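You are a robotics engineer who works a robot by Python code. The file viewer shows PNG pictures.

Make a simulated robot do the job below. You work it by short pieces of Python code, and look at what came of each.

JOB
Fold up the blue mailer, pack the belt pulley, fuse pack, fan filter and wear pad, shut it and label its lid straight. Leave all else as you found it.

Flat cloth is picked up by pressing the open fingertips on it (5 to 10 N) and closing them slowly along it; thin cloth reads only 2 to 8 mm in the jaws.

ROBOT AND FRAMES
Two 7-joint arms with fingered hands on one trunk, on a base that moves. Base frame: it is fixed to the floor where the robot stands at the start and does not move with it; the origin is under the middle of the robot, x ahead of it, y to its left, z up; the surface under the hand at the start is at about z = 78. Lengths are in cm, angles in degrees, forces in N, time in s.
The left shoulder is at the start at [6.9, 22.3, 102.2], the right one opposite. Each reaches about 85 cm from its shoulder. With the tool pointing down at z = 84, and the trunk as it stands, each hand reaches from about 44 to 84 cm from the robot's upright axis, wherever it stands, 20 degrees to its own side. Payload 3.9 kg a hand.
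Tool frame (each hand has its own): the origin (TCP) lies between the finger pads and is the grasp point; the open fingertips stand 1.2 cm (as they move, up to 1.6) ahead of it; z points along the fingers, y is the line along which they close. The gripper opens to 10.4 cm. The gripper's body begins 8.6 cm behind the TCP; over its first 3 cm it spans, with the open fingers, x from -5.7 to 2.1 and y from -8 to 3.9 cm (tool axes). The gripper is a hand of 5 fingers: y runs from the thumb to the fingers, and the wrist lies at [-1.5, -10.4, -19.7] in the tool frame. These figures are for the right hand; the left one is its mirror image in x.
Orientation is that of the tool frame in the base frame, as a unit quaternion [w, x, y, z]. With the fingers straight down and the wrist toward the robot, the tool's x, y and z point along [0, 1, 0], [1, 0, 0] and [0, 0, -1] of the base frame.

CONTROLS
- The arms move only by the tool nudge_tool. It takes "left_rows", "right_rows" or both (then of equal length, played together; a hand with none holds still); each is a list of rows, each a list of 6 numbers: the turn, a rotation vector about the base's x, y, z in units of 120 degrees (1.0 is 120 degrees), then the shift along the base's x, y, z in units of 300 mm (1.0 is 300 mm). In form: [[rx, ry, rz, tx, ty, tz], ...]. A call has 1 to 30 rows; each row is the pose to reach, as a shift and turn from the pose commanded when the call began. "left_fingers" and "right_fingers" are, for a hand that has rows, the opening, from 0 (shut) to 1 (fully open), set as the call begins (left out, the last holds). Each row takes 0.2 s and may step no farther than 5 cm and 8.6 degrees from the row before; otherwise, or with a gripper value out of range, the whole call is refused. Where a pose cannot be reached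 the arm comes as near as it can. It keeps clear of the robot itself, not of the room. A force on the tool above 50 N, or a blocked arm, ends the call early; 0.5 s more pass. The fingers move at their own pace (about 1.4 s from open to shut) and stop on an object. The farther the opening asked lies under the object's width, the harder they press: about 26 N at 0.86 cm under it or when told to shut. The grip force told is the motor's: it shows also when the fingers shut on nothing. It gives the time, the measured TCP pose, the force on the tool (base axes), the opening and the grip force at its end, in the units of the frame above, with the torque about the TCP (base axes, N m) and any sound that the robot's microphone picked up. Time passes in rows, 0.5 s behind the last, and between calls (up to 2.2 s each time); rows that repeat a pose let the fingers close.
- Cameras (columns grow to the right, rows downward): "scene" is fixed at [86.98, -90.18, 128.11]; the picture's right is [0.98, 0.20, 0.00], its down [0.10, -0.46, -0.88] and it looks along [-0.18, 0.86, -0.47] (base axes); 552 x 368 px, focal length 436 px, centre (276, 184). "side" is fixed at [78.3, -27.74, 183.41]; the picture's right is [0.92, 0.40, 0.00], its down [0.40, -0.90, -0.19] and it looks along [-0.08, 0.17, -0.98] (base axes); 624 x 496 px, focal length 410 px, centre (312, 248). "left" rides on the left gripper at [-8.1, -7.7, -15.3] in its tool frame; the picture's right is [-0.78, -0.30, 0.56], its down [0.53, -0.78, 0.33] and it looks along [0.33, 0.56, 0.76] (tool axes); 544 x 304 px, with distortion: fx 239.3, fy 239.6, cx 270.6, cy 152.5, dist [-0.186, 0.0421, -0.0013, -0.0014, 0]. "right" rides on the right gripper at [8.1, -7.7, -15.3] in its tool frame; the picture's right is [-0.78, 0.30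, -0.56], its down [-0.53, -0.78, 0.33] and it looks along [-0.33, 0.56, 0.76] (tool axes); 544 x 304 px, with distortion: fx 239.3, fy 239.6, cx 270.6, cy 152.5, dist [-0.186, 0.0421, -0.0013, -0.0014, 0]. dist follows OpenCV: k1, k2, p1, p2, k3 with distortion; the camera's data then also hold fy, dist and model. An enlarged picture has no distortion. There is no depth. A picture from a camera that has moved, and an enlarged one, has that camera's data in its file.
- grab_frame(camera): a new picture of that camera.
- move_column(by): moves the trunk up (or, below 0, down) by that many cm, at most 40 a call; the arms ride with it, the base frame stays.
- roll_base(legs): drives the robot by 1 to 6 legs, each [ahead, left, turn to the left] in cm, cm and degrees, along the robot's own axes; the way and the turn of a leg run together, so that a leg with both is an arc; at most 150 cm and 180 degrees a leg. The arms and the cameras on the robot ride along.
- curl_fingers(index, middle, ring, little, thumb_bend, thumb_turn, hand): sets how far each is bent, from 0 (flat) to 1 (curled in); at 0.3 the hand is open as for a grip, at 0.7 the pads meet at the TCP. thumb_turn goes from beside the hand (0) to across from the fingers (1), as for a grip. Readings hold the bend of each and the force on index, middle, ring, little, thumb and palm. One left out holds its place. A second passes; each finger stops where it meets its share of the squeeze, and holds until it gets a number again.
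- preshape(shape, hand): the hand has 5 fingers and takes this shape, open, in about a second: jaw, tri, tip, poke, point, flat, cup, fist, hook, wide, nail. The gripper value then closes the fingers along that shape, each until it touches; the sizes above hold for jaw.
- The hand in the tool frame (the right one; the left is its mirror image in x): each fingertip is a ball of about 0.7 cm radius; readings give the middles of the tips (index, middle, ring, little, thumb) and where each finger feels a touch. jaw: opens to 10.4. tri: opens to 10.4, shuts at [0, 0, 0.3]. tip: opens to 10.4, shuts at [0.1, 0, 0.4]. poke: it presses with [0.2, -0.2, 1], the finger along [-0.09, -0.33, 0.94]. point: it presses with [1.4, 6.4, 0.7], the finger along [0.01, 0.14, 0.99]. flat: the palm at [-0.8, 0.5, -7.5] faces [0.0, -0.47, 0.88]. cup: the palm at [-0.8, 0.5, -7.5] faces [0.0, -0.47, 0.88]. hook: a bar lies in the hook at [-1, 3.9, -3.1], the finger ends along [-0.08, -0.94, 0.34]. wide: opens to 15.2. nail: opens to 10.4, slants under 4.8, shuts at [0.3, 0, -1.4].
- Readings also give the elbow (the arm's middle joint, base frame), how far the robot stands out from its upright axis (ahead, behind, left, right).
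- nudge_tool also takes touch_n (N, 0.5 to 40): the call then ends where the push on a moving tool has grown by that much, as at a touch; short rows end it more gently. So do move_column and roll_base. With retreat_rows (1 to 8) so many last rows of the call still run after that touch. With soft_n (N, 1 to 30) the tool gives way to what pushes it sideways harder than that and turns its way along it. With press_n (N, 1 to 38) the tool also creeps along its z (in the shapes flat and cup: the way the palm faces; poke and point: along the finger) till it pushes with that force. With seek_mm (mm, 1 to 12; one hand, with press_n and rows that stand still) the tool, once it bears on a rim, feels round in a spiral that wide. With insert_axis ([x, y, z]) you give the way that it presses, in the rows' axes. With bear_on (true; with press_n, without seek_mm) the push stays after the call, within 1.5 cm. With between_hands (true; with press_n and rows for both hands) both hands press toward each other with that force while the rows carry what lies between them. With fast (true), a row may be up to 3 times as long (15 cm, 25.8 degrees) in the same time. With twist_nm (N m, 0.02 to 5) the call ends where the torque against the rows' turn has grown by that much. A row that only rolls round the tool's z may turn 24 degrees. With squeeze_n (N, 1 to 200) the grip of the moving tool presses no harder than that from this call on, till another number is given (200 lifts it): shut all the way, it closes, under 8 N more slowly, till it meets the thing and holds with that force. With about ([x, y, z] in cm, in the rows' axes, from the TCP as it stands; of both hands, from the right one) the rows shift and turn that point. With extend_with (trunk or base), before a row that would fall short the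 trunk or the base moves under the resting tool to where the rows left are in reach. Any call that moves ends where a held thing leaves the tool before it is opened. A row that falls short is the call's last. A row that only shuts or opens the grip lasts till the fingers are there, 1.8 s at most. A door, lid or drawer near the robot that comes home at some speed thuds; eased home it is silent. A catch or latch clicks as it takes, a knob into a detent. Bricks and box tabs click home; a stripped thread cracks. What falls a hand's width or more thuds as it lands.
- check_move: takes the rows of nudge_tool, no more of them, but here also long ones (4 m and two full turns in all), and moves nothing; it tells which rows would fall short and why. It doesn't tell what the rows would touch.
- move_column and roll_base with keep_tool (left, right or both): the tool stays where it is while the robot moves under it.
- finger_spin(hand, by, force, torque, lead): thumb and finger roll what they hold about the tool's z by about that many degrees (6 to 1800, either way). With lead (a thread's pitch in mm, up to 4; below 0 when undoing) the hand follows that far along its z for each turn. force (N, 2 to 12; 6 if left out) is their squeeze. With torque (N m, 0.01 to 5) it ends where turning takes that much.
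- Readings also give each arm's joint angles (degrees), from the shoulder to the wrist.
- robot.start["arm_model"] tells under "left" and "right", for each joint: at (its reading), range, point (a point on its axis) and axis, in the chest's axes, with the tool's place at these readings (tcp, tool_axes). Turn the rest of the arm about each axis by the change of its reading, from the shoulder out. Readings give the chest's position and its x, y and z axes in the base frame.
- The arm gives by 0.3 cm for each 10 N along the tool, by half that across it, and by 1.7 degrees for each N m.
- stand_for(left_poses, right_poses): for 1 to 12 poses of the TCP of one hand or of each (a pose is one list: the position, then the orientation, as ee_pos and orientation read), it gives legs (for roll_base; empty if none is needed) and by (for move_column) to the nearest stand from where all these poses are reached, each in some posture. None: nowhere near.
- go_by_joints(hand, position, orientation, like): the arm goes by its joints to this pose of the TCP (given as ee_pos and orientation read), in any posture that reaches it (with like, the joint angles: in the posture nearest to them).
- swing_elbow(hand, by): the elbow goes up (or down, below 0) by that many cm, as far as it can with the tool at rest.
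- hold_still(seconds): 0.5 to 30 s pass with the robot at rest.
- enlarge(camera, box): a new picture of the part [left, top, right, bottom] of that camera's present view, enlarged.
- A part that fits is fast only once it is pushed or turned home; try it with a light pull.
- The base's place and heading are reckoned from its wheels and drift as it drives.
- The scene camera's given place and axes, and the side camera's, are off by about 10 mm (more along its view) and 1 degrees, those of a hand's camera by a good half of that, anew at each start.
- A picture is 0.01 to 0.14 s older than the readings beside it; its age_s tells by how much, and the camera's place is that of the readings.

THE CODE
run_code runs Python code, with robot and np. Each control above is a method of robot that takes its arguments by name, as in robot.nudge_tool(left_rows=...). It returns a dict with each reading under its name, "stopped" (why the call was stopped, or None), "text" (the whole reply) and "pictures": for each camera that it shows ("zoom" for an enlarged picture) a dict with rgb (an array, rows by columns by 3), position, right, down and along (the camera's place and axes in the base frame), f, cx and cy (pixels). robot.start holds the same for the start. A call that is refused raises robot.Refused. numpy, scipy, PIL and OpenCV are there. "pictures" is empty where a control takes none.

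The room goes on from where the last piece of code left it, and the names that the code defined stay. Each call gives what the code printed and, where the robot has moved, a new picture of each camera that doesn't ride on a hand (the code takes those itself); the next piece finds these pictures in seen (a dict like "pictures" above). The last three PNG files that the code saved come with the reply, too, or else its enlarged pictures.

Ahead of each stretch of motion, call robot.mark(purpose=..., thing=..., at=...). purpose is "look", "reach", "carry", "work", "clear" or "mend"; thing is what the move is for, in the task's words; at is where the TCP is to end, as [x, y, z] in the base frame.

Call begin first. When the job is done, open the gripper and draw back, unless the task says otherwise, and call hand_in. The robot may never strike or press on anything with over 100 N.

Request:
begin()

```text
The code runs in /workdir/runs/start0.
time_s: 0.0
left_ee_pos: [45.24, 17.65, 95.42]
left_orientation: [0.0, 0.707, 0.707, -0.001]
left_wrist_force: [0.6, 0.7, -1.6]
left_moment: [0.03, -0.01, -0.01]
left_opening: 10.36
left_finger_force: 0.0
left_shape: jaw
left_bend: [0.3, 0.3, 0.3, 0.3, 0.3, 0.97]
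left_finger forces: [0.0, 0.0, 0.0, 0.0, 0.1, 0.1]
left_fingertips: [[-0.62, 5.78, 0.26], [1.1, 5.86, 0.39], [2.78, 5.94, 0.0], [4.4, 5.62, -1.85], [0.0, -5.96, 0.19]]
left_joint angles: [88.3, 42.9, -44.0, 129.2, 65.0, -115.3, 65.8]
left_elbow: [31.23, 43.77, 98.05]
right_ee_pos: [52.03, -12.77, 99.57]
right_orientation: [-0.001, 0.707, 0.708, -0.001]
right_wrist_force: [0.5, 0.7, -0.2]
right_moment: [0.0, 0.03, 0.01]
right_opening: 10.38
right_finger_force: 0.0
right_shape: jaw
right_bend: [0.3, 0.3, 0.3, 0.3, 0.3, 0.97]
right_finger forces: [0.1, 0.0, 0.1, 0.1, 0.0, 0.0]
right_fingertips: [[0.64, 5.79, 0.22], [-1.08, 5.88, 0.39], [-2.8, 5.96, 0.0], [-4.32, 5.66, -1.88], [0.03, -5.88, 0.14]]
right_joint angles: [102.3, 34.0, -57.0, 110.2, -115.6, 108.5, -116.8]
right_elbow: [34.97, -39.13, 103.3]
trunk travel left (down, up): [-15.0, 24.1]
robot x, y, heading: [-0.07, -0.3, 0.1]
stands out: [59.7, 43.2, 51.3, 46.8]
chest position: [3.29, 0.02, 102.97]
chest axes: [[0.9781, -0.0001, -0.2081], [0.0, 1.0, -0.0003], [0.2081, 0.0003, 0.9781]]
at 0 s; pictures: scene, side
```

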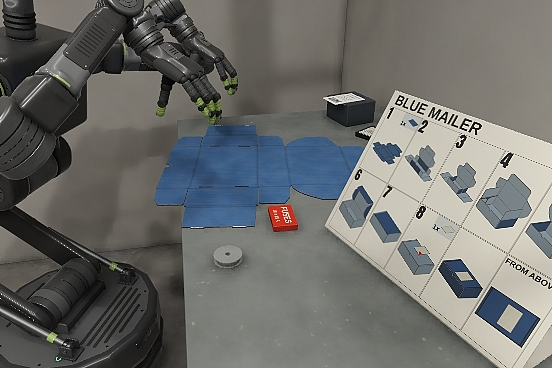

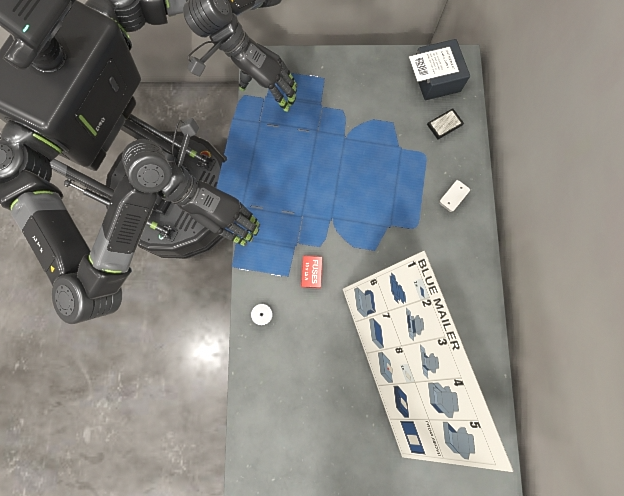

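```python
from PIL import Image
import numpy as np
print(robot.start.keys())
print(robot.start["arm_model"])
def save(p,name):
    Image.fromarray(np.asarray(p['rgb']).astype(np.uint8)).save(name)
for i,(c,b) in enumerate([("scene",[360,85,470,195]),("scene",[440,110,552,250]),("scene",[325,170,460,300])]):
    r=robot.enlarge(camera=c,box=b)
    p=r['pictures']['zoom']; print(p['rgb'].shape)
    save(p,f"z{i}.png")
```

```text
dict_keys(['stopped', 'text', 'time_s', 'left_ee_pos', 'left_orientation', 'left_wrist_force', 'left_moment', 'left_opening', 'left_finger_force', 'left_shape', 'left_bend', 'left_finger forces', 'left_fingertips', 'left_joint angles', 'left_elbow', 'right_ee_pos', 'right_orientation', 'right_wrist_force', 'right_moment', 'right_opening', 'right_finger_force', 'right_shape', 'right_bend', 'right_finger forces', 'right_fingertips', 'right_joint angles', 'right_elbow', 'trunk travel left (down, up)', 'robot x, y, heading', 'stands out', 'chest position', 'chest axes', 'pictures', 'arm_model'])
{'left': {'at': [88.31, 42.94, -44.01, 129.2, 65.02, -115.32, 65.83], 'range': [[-66.0, 170.0], [-23.0, 147.0], [-147.0, 147.0], [2.0, 144.0], [-164.0, 164.0], [-115.0, 115.0], [-172.0, 172.0]], 'point': [[3.75, 15.33, 0.03], [3.75, 22.28, 0.03], [10.94, 28.97, -0.16], [28.7, 43.58, 0.8], [29.68, 36.01, 7.08], [28.02, 19.05, 18.58], [32.17, 19.05, 14.98]], 'axis': [[0.0001, -1.0, -0.0003], [0.0271, -0.0003, 0.9996], [-0.7318, -0.6813, 0.0196], [0.471, -0.5263, -0.708], [0.0808, 0.8249, -0.5595], [-0.5974, -0.4092, -0.6896], [-0.7557, -0.0003, 0.6549]], 'slides': [False, False, False, False, False, False, False], 'tcp': [42.36, 17.55, 1.48], 'tool_axes': [[-0.0001, 1.0, 0.0003], [0.9778, 0.0, 0.2094], [0.2094, 0.0004, -0.9778]]}, 'right': {'at': [102.32, 34.02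, -57.03, 110.21, -115.62, 108.54, -116.85], 'range': [[-66.0, 170.0], [-23.0, 147.0], [-147.0, 147.0], [2.0, 144.0], [-164.0, 164.0], [-115.0, 115.0], [-172.0, 172.0]], 'point': [[3.75, -15.38, 0.02], [3.75, -22.33, 0.02], [11.7, -27.83, 1.78], [30.95, -39.27, 7.14], [33.09, -31.65, 13.06], [33.92, -14.26, 24.0], [38.08, -14.26, 20.4]], 'axis': [[0.0001, -1.0, -0.0003], [0.2156, 0.0003, -0.9765], [0.8094, -0.5594, 0.1786], [-0.4781, -0.4513, 0.7535], [0.0403, 0.8457, 0.5321], [-0.5843, 0.4519, -0.6741], [0.7557, 0.0002, -0.655]], 'slides': [False, False, False, False, False, False, False], 'tcp': [48.26, -12.76, 6.9], 'tool_axes': [[0.0001, 1.0, 0.0003], [0.9778, -0.0001, 0.2093], [0.2093, 0.0003, -0.9778]]}}
(368, 552, 3)
(368, 552, 3)
(368, 552, 3)
at 0 s; pictures: z0.png, z1.png, z2.png
```

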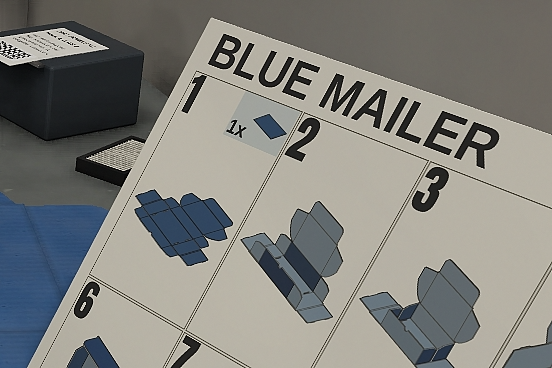

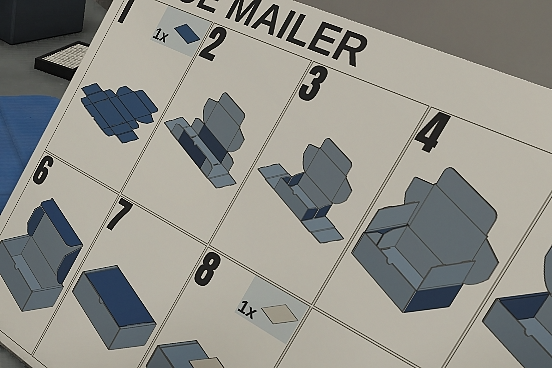

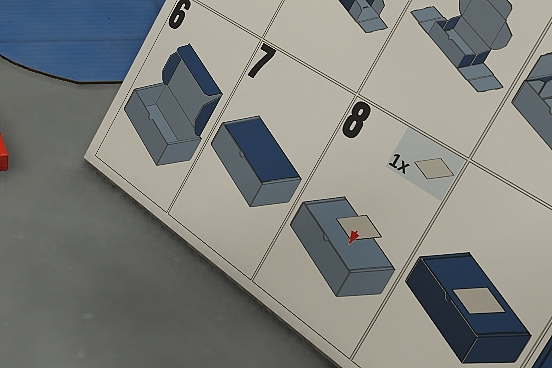

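```python
def Z(c,b):
    r=robot.enlarge(camera=c,box=b); return r['pictures']['zoom']
def mosaic(ims,cols,name):
    h=max(i.shape[0] for i in ims); w=max(i.shape[1] for i in ims)
    rows=(len(ims)+cols-1)//cols
    M=np.zeros((rows*h,cols*w,3),np.uint8)
    for k,i in enumerate(ims):
        M[(k//cols)*h:(k//cols)*h+i.shape[0],(k%cols)*w:(k%cols)*w+i.shape[1]]=i
    Image.fromarray(M).save(name)
mosaic([Z("scene",b)['rgb'] for b in [[360,130,420,175],[390,140,455,188],[425,155,495,208],[465,168,552,235]]],2,"a.png")
mosaic([Z("scene",b)['rgb'] for b in [[325,180,400,235],[355,205,415,248],[385,215,465,285],[425,250,500,305]]],2,"b.png")
mosaic([Z("scene",b)['rgb'] for b in [[462,265,552,355]]]+[Z("side",b)['rgb'] for b in [[425,410,490,470],[385,400,440,465],[415,375,475,425]]],2,"c.png")
```

```text
at 0 s; pictures: a.png, b.png, c.png
```

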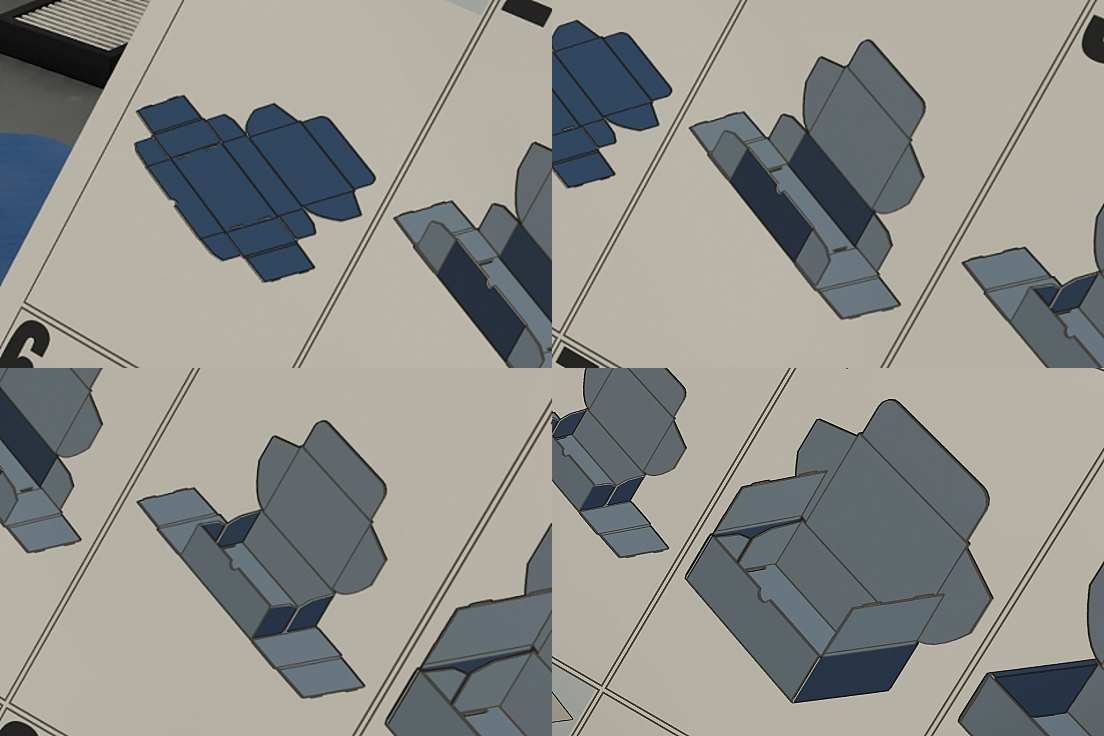

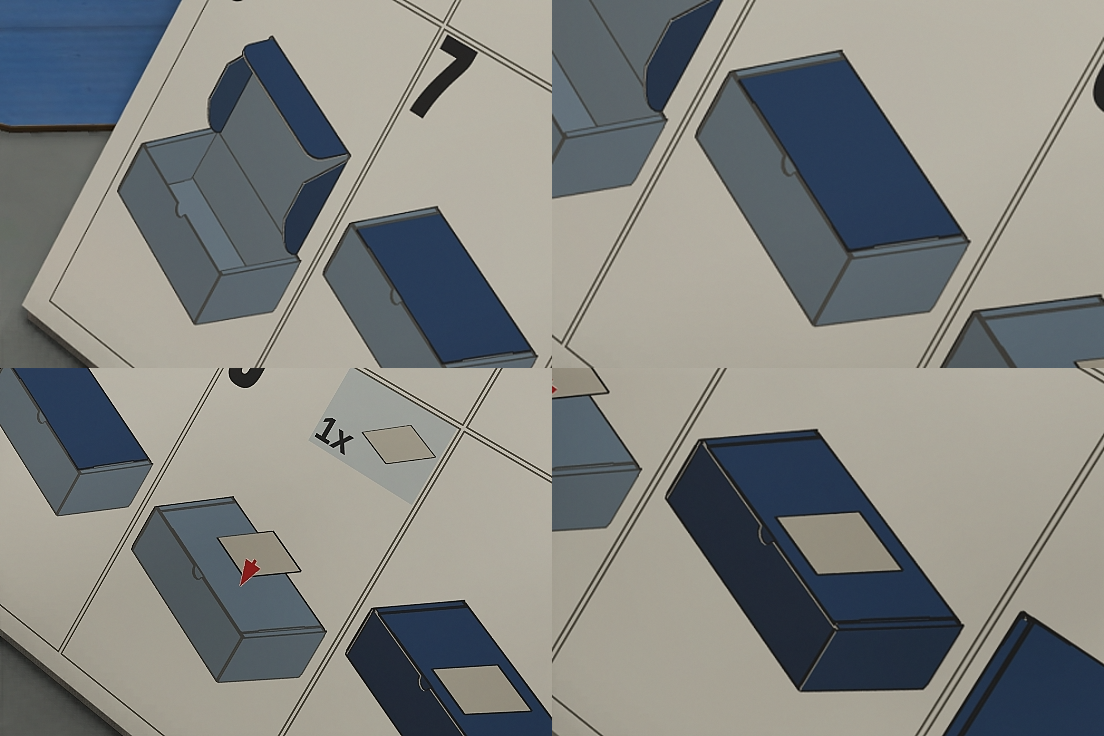

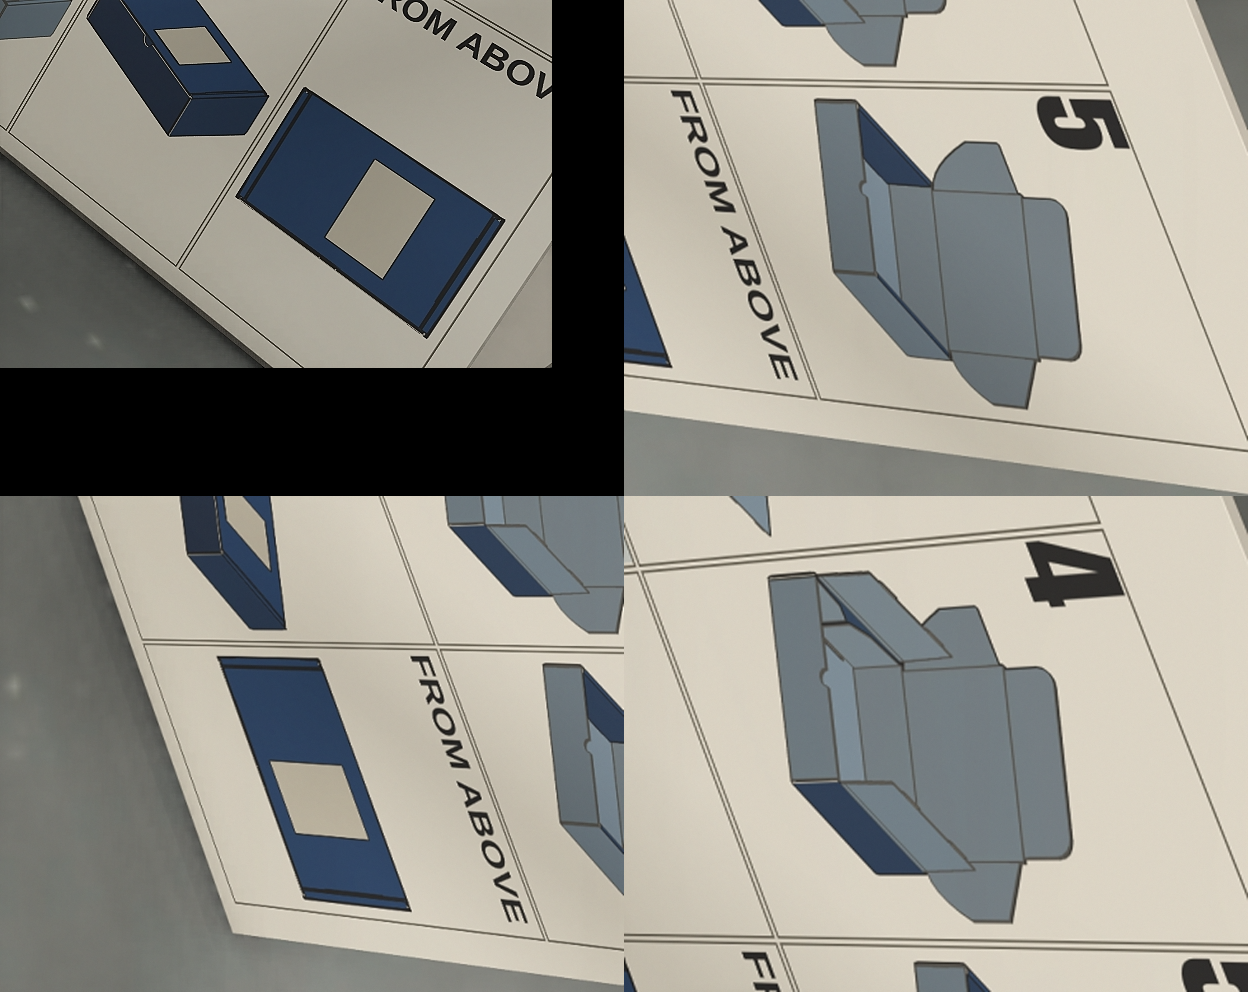

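```python
S1=Z("side",[205,65,440,290]); save(S1,"a.png")
mosaic([Z("side",b)['rgb'] for b in [[400,30,480,110],[415,95,475,150],[425,170,485,220],[240,245,340,335]]],2,"b.png")
mosaic([Z("scene",b)['rgb'] for b in [[145,115,300,235],[270,120,390,210],[305,80,395,145],[200,195,310,280]]],2,"c.png")
```

```text
at 0 s; pictures: a.png, b.png, c.png
```

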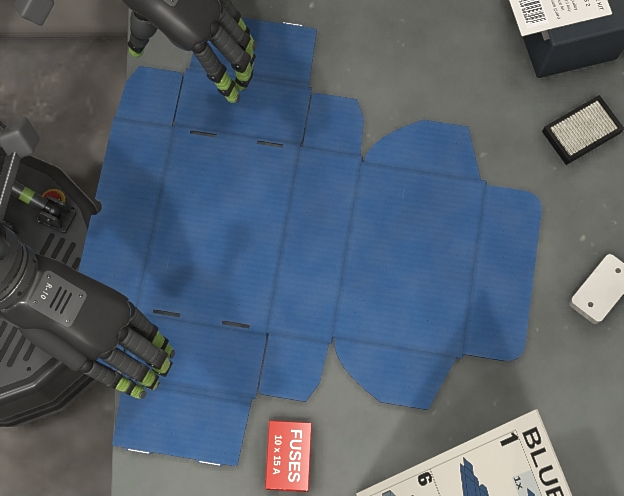

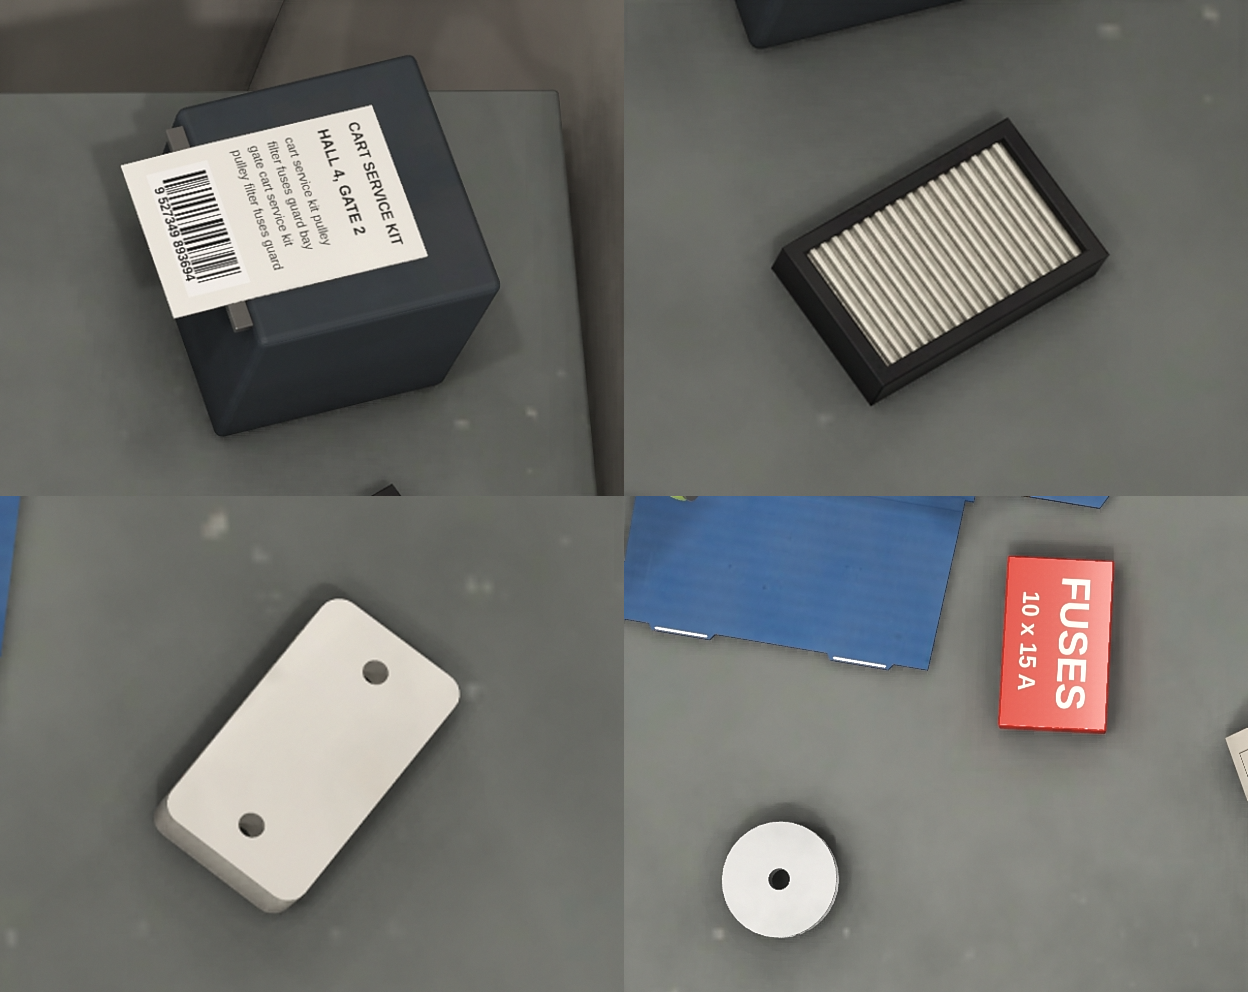

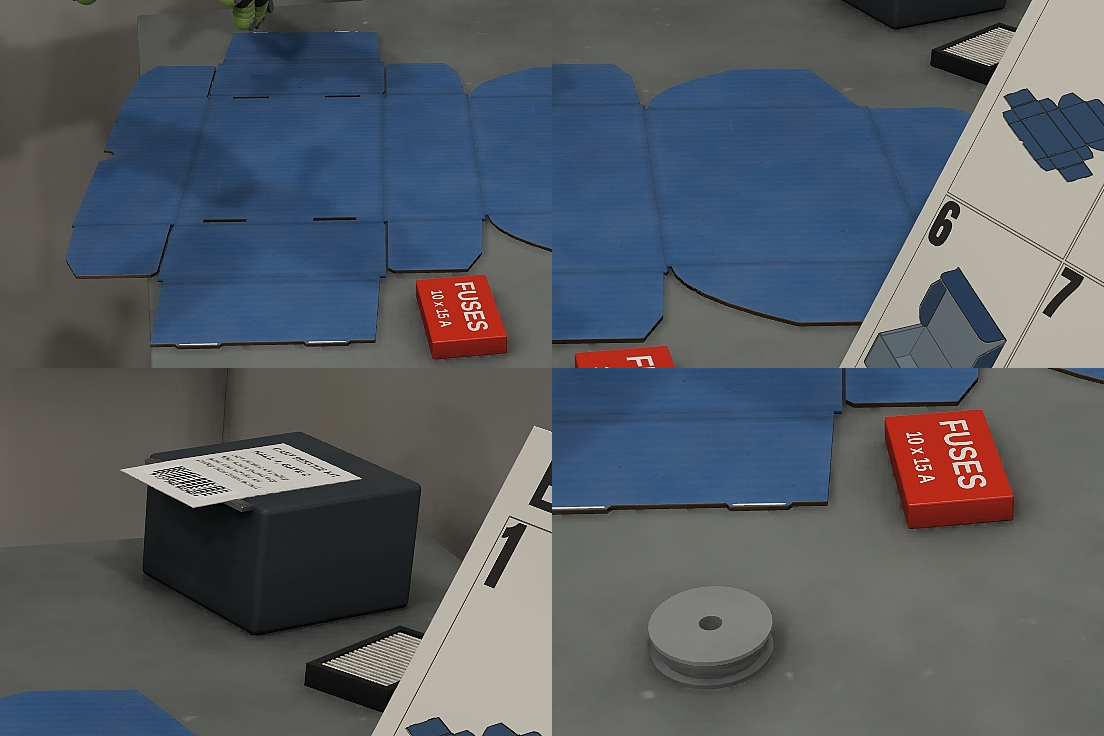

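```python
L0=robot.grab_frame(camera="left")['pictures']['left']
R0=robot.grab_frame(camera="right")['pictures']['right']
print({k:v for k,v in L0.items() if k!='rgb'})
print({k:v for k,v in S1.items() if k!='rgb'})
for c in ['scene','side']:
    print({k:v for k,v in robot.start['pictures'][c].items() if k!='rgb'})
Image.fromarray(L0['rgb']).resize((1088,608),Image.LANCZOS).save("a.png")
Image.fromarray(R0['rgb']).resize((1088,608),Image.LANCZOS).save("b.png")
```

```text
{'position': array([ 37.51,   9.4 , 110.71]), 'right': array([-0.2983, -0.7757, -0.5562]), 'down': array([-0.7767,  0.5359, -0.3311]), 'along': array([ 0.5548,  0.3332, -0.7623]), 'f': 239.3, 'cx': 270.6, 'cy': 152.5, 'fy': 239.6, 'dist': array([-0.186 ,  0.0421, -0.0013, -0.0014,  0.    ]), 'model': 'radial', 'age_s': 0.125}
{'position': array([ 78.3 , -27.74, 183.41]), 'right': array([0.915 , 0.4036, 0.    ]), 'down': array([ 0.3962, -0.8982, -0.1905]), 'along': array([-0.0769,  0.1743, -0.9817]), 'f': 904.4, 'cx': 288.9, 'cy': 403.4, 'age_s': 0.116}
{'position': array([ 86.98, -90.18, 128.11]), 'right': array([0.9789, 0.2042, 0.    ]), 'down': array([ 0.097 , -0.4648, -0.8801]), 'along': array([-0.1797,  0.8615, -0.4748]), 'f': 435.8, 'cx': 276.0, 'cy': 184.0, 'age_s': 0.109}
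{'position': array([ 78.3 , -27.74, 183.41]), 'right': array([0.915 , 0.4036, 0.    ]), 'down': array([ 0.3962, -0.8982, -0.1905]), 'along': array([-0.0769,  0.1743, -0.9817]), 'f': 410.2, 'cx': 312.0, 'cy': 248.0, 'age_s': 0.116}
at 0 s; pictures: a.png, b.png
```

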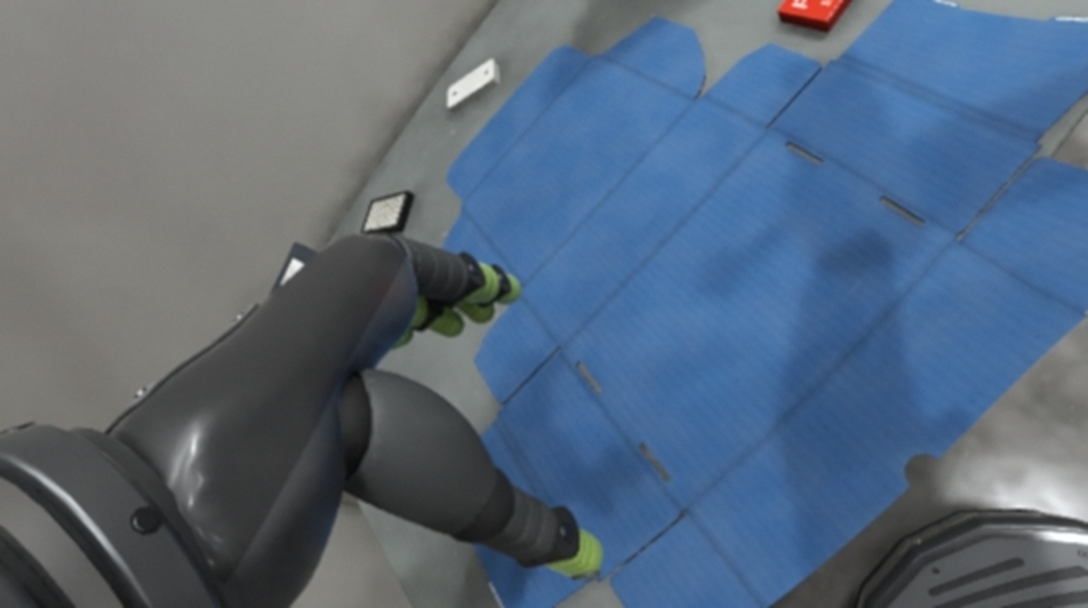

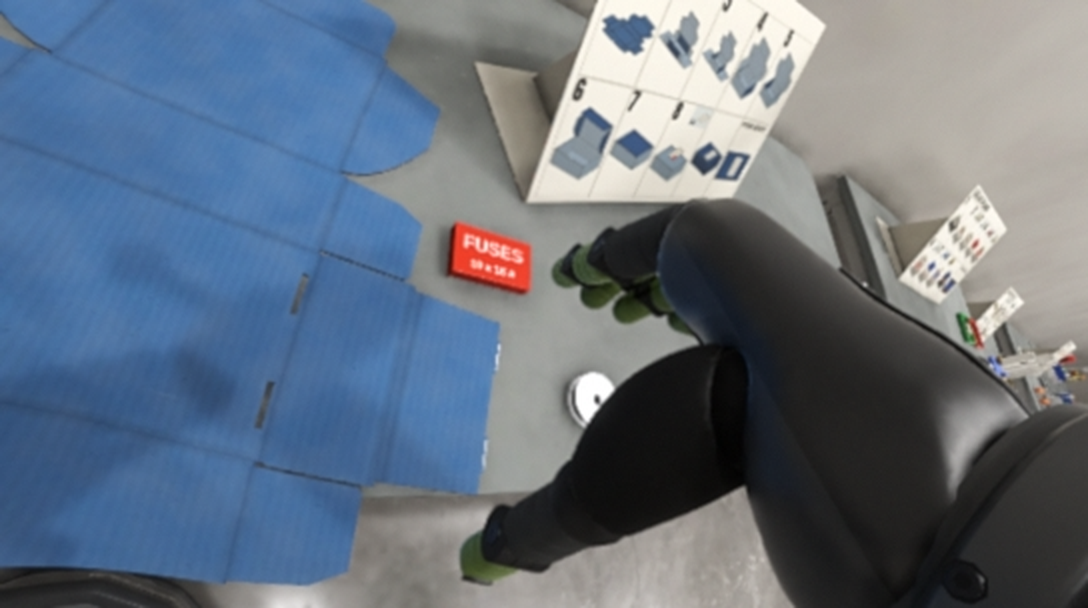

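```python
import cv2
from scipy.spatial.transform import Rotation as Rot
def proj(p,X):
    X=np.asarray(X,float); d=X-p['position']
    x=d@p['right']/(d@p['along']); y=d@p['down']/(d@p['along'])
    if 'dist' in p and p.get('dist') is not None:
        k1,k2,p1,p2,k3=p['dist']; r2=x*x+y*y; g=1+k1*r2+k2*r2**2+k3*r2**3
        x,y=x*g+2*p1*x*y+p2*(r2+2*x*x), y*g+p1*(r2+2*y*y)+2*p2*x*y
    return np.stack([p['f']*x+p['cx'],p.get('fy',p['f'])*y+p['cy']],-1)
def ray(p,uv):
    uv=np.asarray(uv,float)
    if 'dist' in p and p.get('dist') is not None:
        K=np.array([[p['f'],0,p['cx']],[0,p['fy'],p['cy']],[0,0,1]])
        x,y=cv2.undistortPointsIter(uv.reshape(1,1,2),K,np.array(p['dist']),None,None,(3,50,1e-9)).ravel()
    else:
        x=(uv[0]-p['cx'])/p['f']; y=(uv[1]-p['cy'])/p['f']
    d=p['along']+x*p['right']+y*p['down']; return d/np.linalg.norm(d)
def onz(p,uv,z):
    d=ray(p,uv); return p['position']+d*(z-p['position'][2])/d[2]
def tri(obs):
    A=np.zeros((3,3));b=np.zeros(3)
    for p,uv in obs:
        d=ray(p,uv);M=np.eye(3)-np.outer(d,d);A+=M;b+=M@p['position']
    X=np.linalg.solve(A,b)
    return X,[np.round(proj(p,X)-uv,1) for p,uv in obs]
def topview(p,z,x0,x1,y0,y1,s=12,grid=True):
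    # image: right = -y, up = +x
    ys=np.arange(y1,y0,-1/s); xs=np.arange(x1,x0,-1/s)
    Y,X=np.meshgrid(ys,xs); P=np.stack([X,Y,np.full_like(X,z)],-1)
    uv=proj(p,P).astype(np.float32)
    im=cv2.remap(np.ascontiguousarray(p['rgb']),uv[...,0],uv[...,1],cv2.INTER_CUBIC)
    im[((P-p['position'])@p['along'])<0]=0
    if grid:
        for x in range(int(np.ceil(x0/5)*5),int(x1)+1,5):
            for y in range(int(np.ceil(y0/5)*5),int(y1)+1,5):
                cv2.drawMarker(im,(int(round((y1-y)*s)),int(round((x1-x)*s))),(255,255,0),cv2.MARKER_CROSS,5,1)
            cv2.putText(im,str(x),(0,int((x1-x)*s)),0,0.4,(255,255,0))
        for y in range(int(np.ceil(y0/5)*5),int(y1)+1,5):
            cv2.putText(im,str(y),(int((y1-y)*s),10),0,0.4,(255,255,0))
    return im
SC1=Z("scene",[145,105,385,265])
for n,p in zip("abc",[S1,L0,R0]):
    Image.fromarray(topview(p,78.3,35,100,-35,35,14)).save(n+".png")
```

```text
at 0 s; pictures: a.png, b.png, c.png
```

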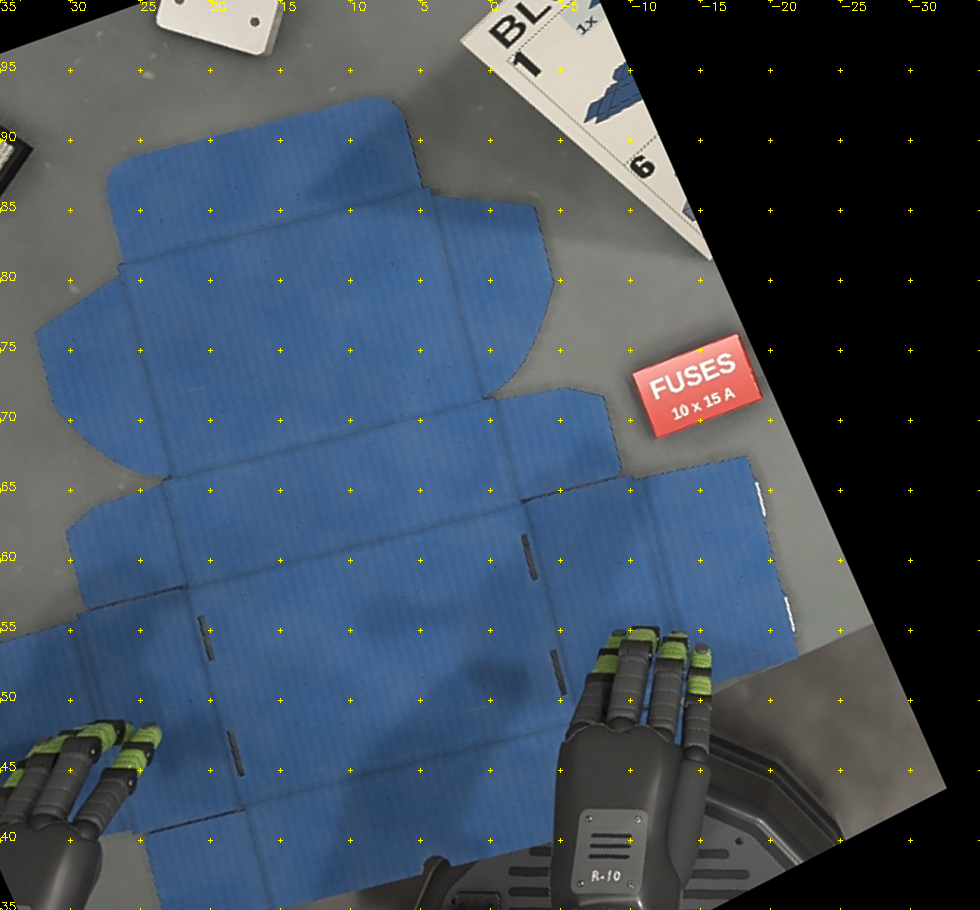

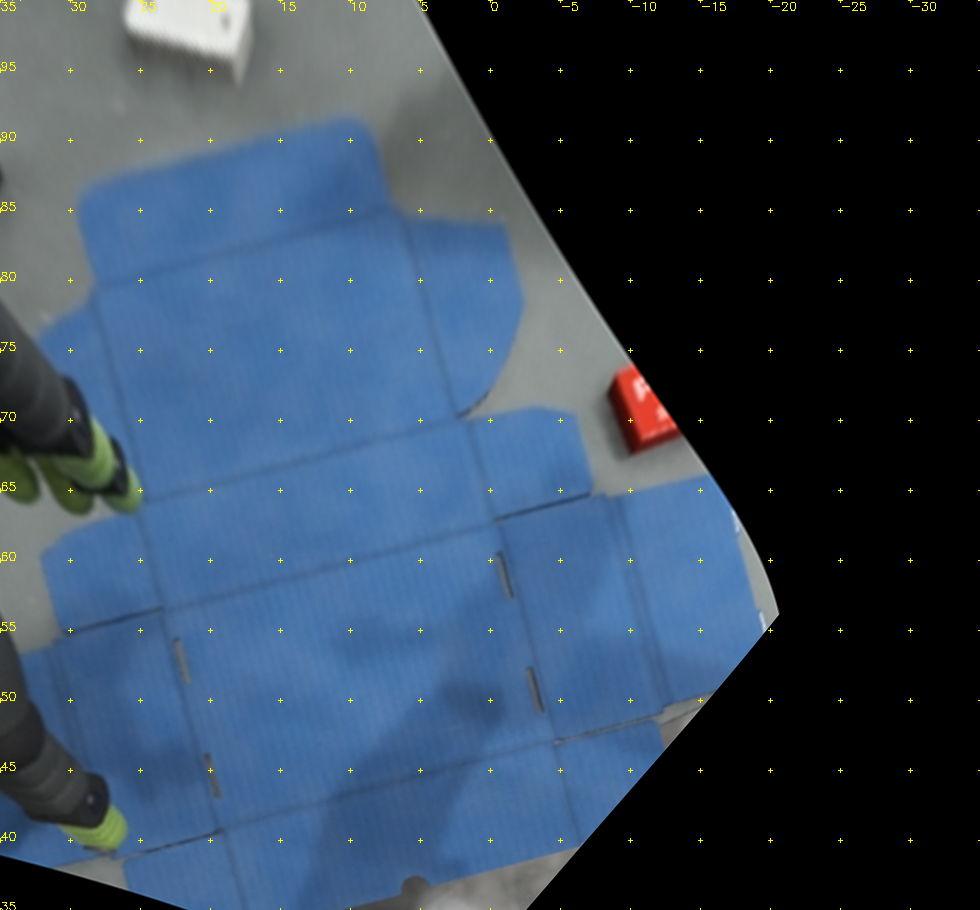

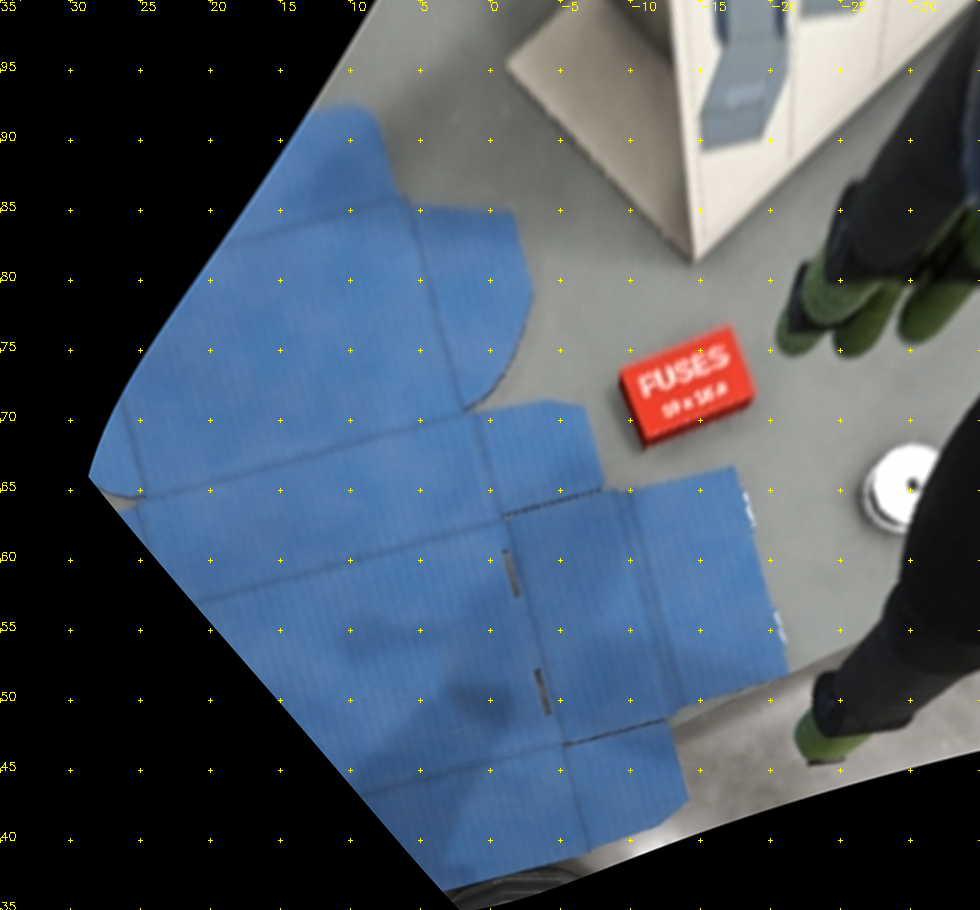

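```python
import time
SIZE={'scene':(552,368),'side':(624,496),'left':(544,304),'right':(544,304)}
def tiles(c,box,k):
    W,H=SIZE[c]; w,h=W/k,H/k
    nx=int(np.ceil((box[2]-box[0])/(w*0.94))); ny=int(np.ceil((box[3]-box[1])/(h*0.94)))
    out=[]
    for x in np.linspace(box[0],box[2]-w,max(nx,1)):
        for y in np.linspace(box[1],box[3]-h,max(ny,1)):
            out.append(Z(c,[int(max(x,0)),int(max(y,0)),int(min(x+w,W)),int(min(y+h,H))]))
    return out
def topmulti(ps,z,x0,x1,y0,y1,s=12,grid=True):
    ys=np.arange(y1,y0,-1/s); xs=np.arange(x1,x0,-1/s)
    Y,X=np.meshgrid(ys,xs); P=np.stack([X,Y,np.full_like(X,z)],-1)
    return warpmulti(ps,P)
def warpmulti(ps,P):
    out=np.zeros(P.shape[:2]+(3,),np.uint8); best=np.zeros(P.shape[:2])
    for p in ps:
        uv=proj(p,P).astype(np.float32); H,W=p['rgb'].shape[:2]
        m=np.minimum(np.minimum(uv[...,0],W-1-uv[...,0]),np.minimum(uv[...,1],H-1-uv[...,1]))
        m[((P-p['position'])@p['along'])<0]=-1
        im=cv2.remap(np.ascontiguousarray(p['rgb']),uv[...,0],uv[...,1],cv2.INTER_CUBIC)
        k=m>best; out[k]=im[k]; best[k]=m[k]
    return out
t=time.time()
T0={'side':tiles('side',[200,30,490,335],4),'scene':tiles('scene',[145,60,390,280],4),'left':tiles('left',[160,0,544,304],3),'right':tiles('right',[0,0,330,304],3)}
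print(time.time()-t,{k:len(v) for k,v in T0.items()})
print({k:v for k,v in T0['left'][0].items() if k!='rgb'})
ims=[topmulti(T0[c],78.3,28,96,-25,42,14) for c in ['scene','left','right']]
for n,i in zip("abc",ims): Image.fromarray(i).save(n+".png")
```

```text
10.494910478591919 {'side': 6, 'scene': 6, 'left': 12, 'right': 8}
{'position': array([ 37.51,   9.4 , 110.71]), 'right': array([-0.2983, -0.7757, -0.5562]), 'down': array([-0.7767,  0.5359, -0.3311]), 'along': array([ 0.5548,  0.3332, -0.7623]), 'f': 610.4, 'cx': 331.8, 'cy': 439.5, 'age_s': 0.125}
at 0 s; pictures: a.png, b.png, c.png
```

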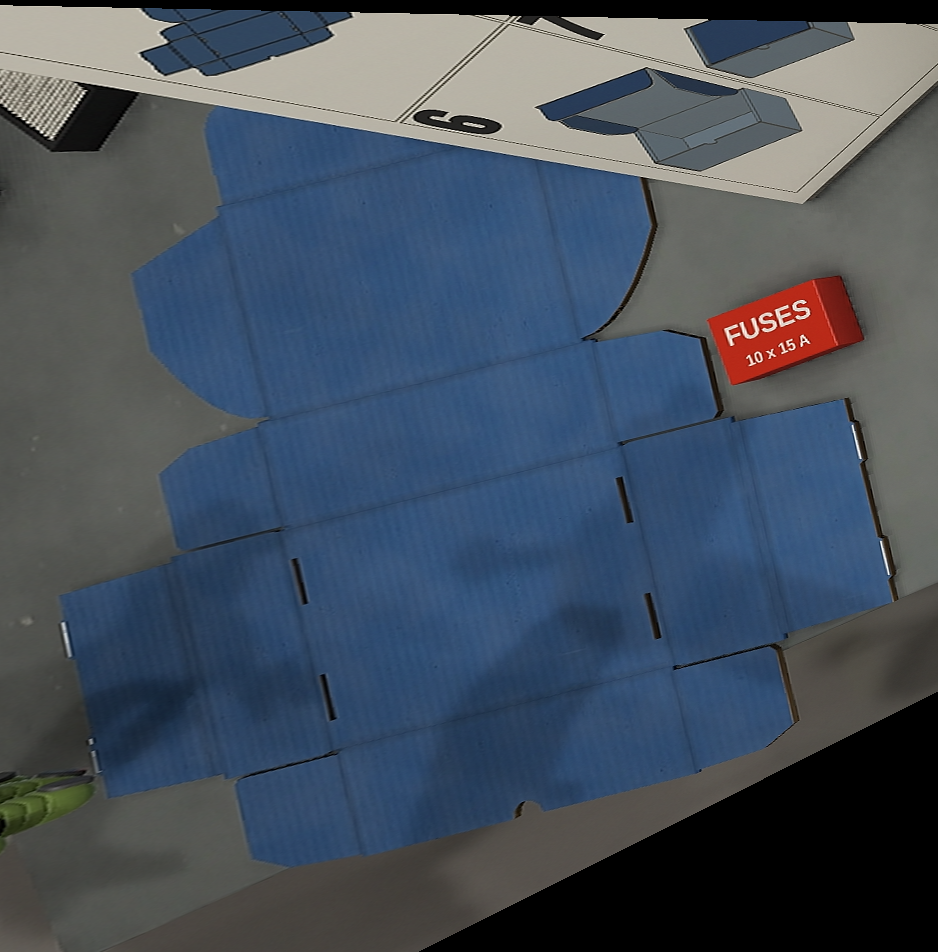

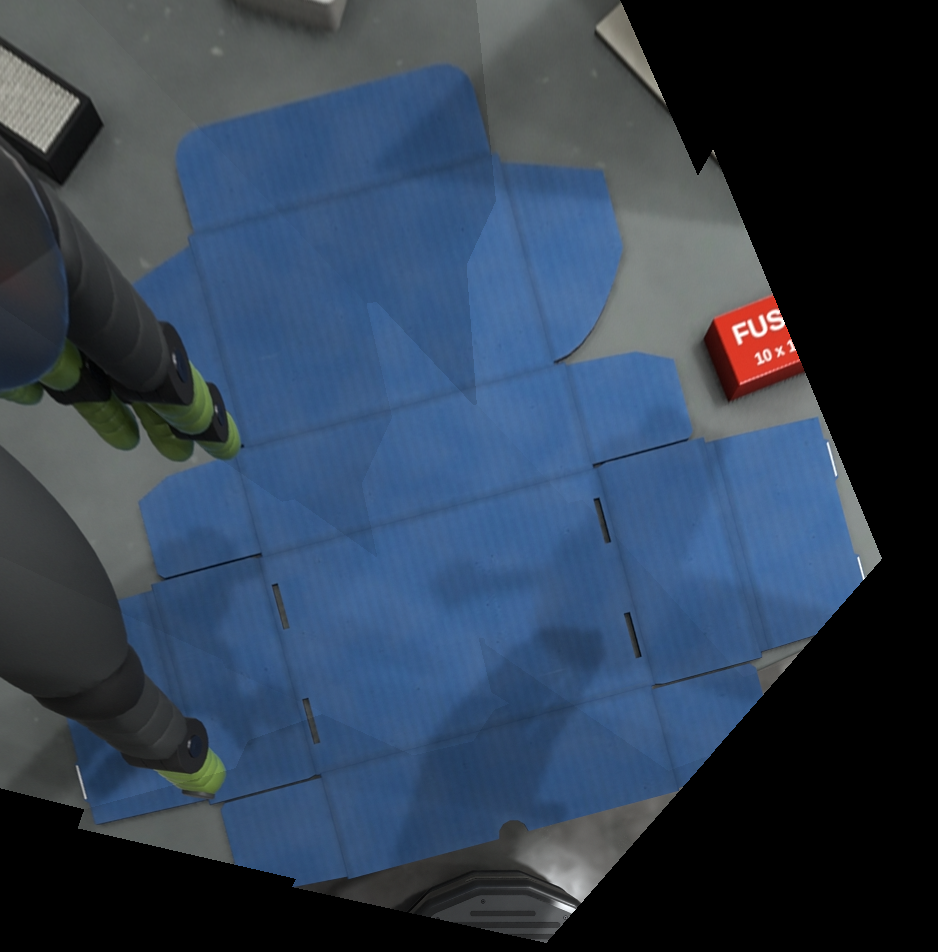

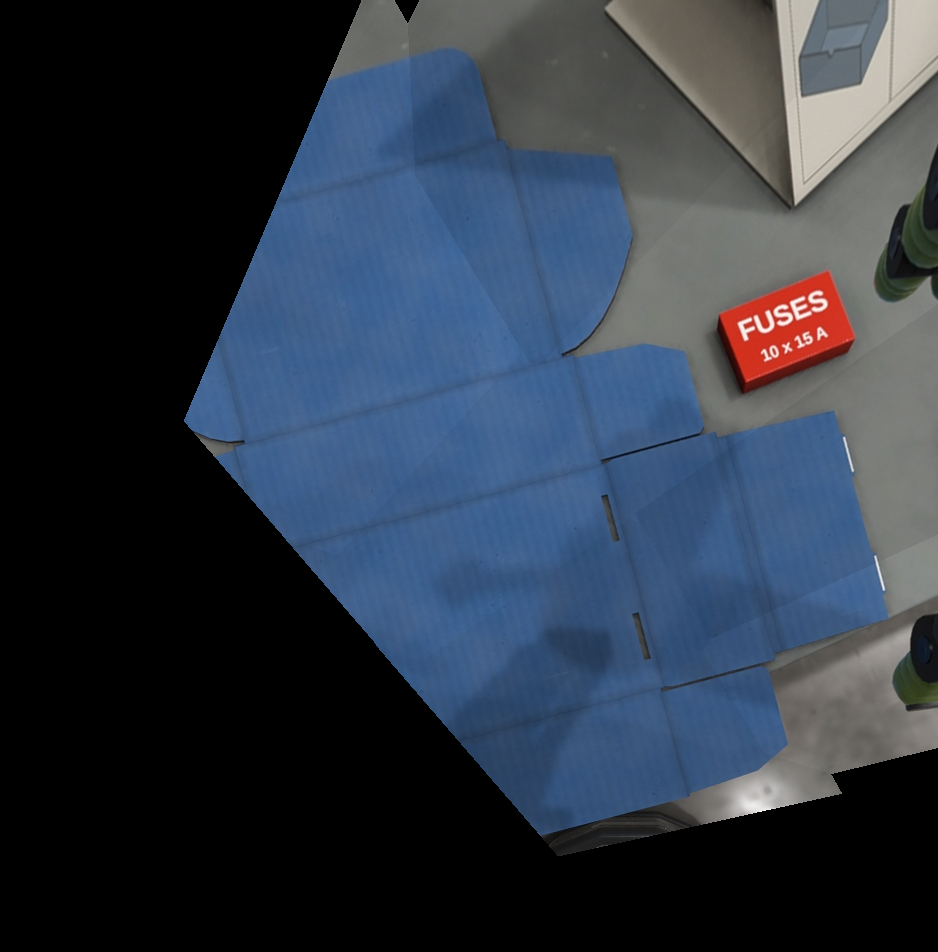

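```python
Image.fromarray(topmulti(T0['side'],78.3,28,96,-25,42,14)).save("a.png")
def q2R(q): return Rot.from_quat([q[1],q[2],q[3],q[0]]).as_matrix()
def R2q(R):
    q=Rot.from_matrix(R).as_quat(); return [q[3],q[0],q[1],q[2]]
def tipsW(st,h):
    return np.array(st[h+'_ee_pos'])+np.array(st[h+'_fingertips'])@q2R(st[h+'_orientation']).T
st=robot.start
def draw(p,pts,col=(255,0,0),r=0.7):
    im=np.ascontiguousarray(p['rgb']).copy()
    for X in pts:
        uv=proj(p,X); rr=r*p['f']/((X-p['position'])@p['along'])
        cv2.circle(im,(int(round(uv[0]*8)),int(round(uv[1]*8))),int(max(rr,1)*8),col,1,cv2.LINE_AA,3)
    return im
allt=np.vstack([tipsW(st,'left'),tipsW(st,'right')])
FZ=[Z('scene',[150,60,250,130]),Z('side',[225,55,310,120]),Z('side',[200,195,280,255])]
mosaic([draw(p,allt) for p in FZ],2,"b.png")
HZ=[Z('left',[180,105,290,185]),Z('left',[250,240,340,300]),Z('right',[260,100,370,180]),Z('right',[200,240,290,300])]
mosaic([draw(p,allt) for p in HZ],2,"c.png")
print(allt)
```

```text
[[ 51.01962709  17.02962709  95.15270208]
 [ 51.09944141  18.74944141  95.02015638]
 [ 51.17999128  20.42999128  95.40766621]
 [ 50.86260666  22.05260666  97.25582375]
 [ 39.27973722  17.64973722  95.23843036]
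 [ 57.81844458 -12.12181735  99.33363471]
 [ 57.91039466 -13.84168877  99.16337753]
 [ 57.99392782 -15.5615732   99.55314639]
 [ 57.7013922  -17.08199195 101.4339839 ]
 [ 46.14959121 -12.74831124  99.44662249]]
at 0 s; pictures: a.png, b.png, c.png
```

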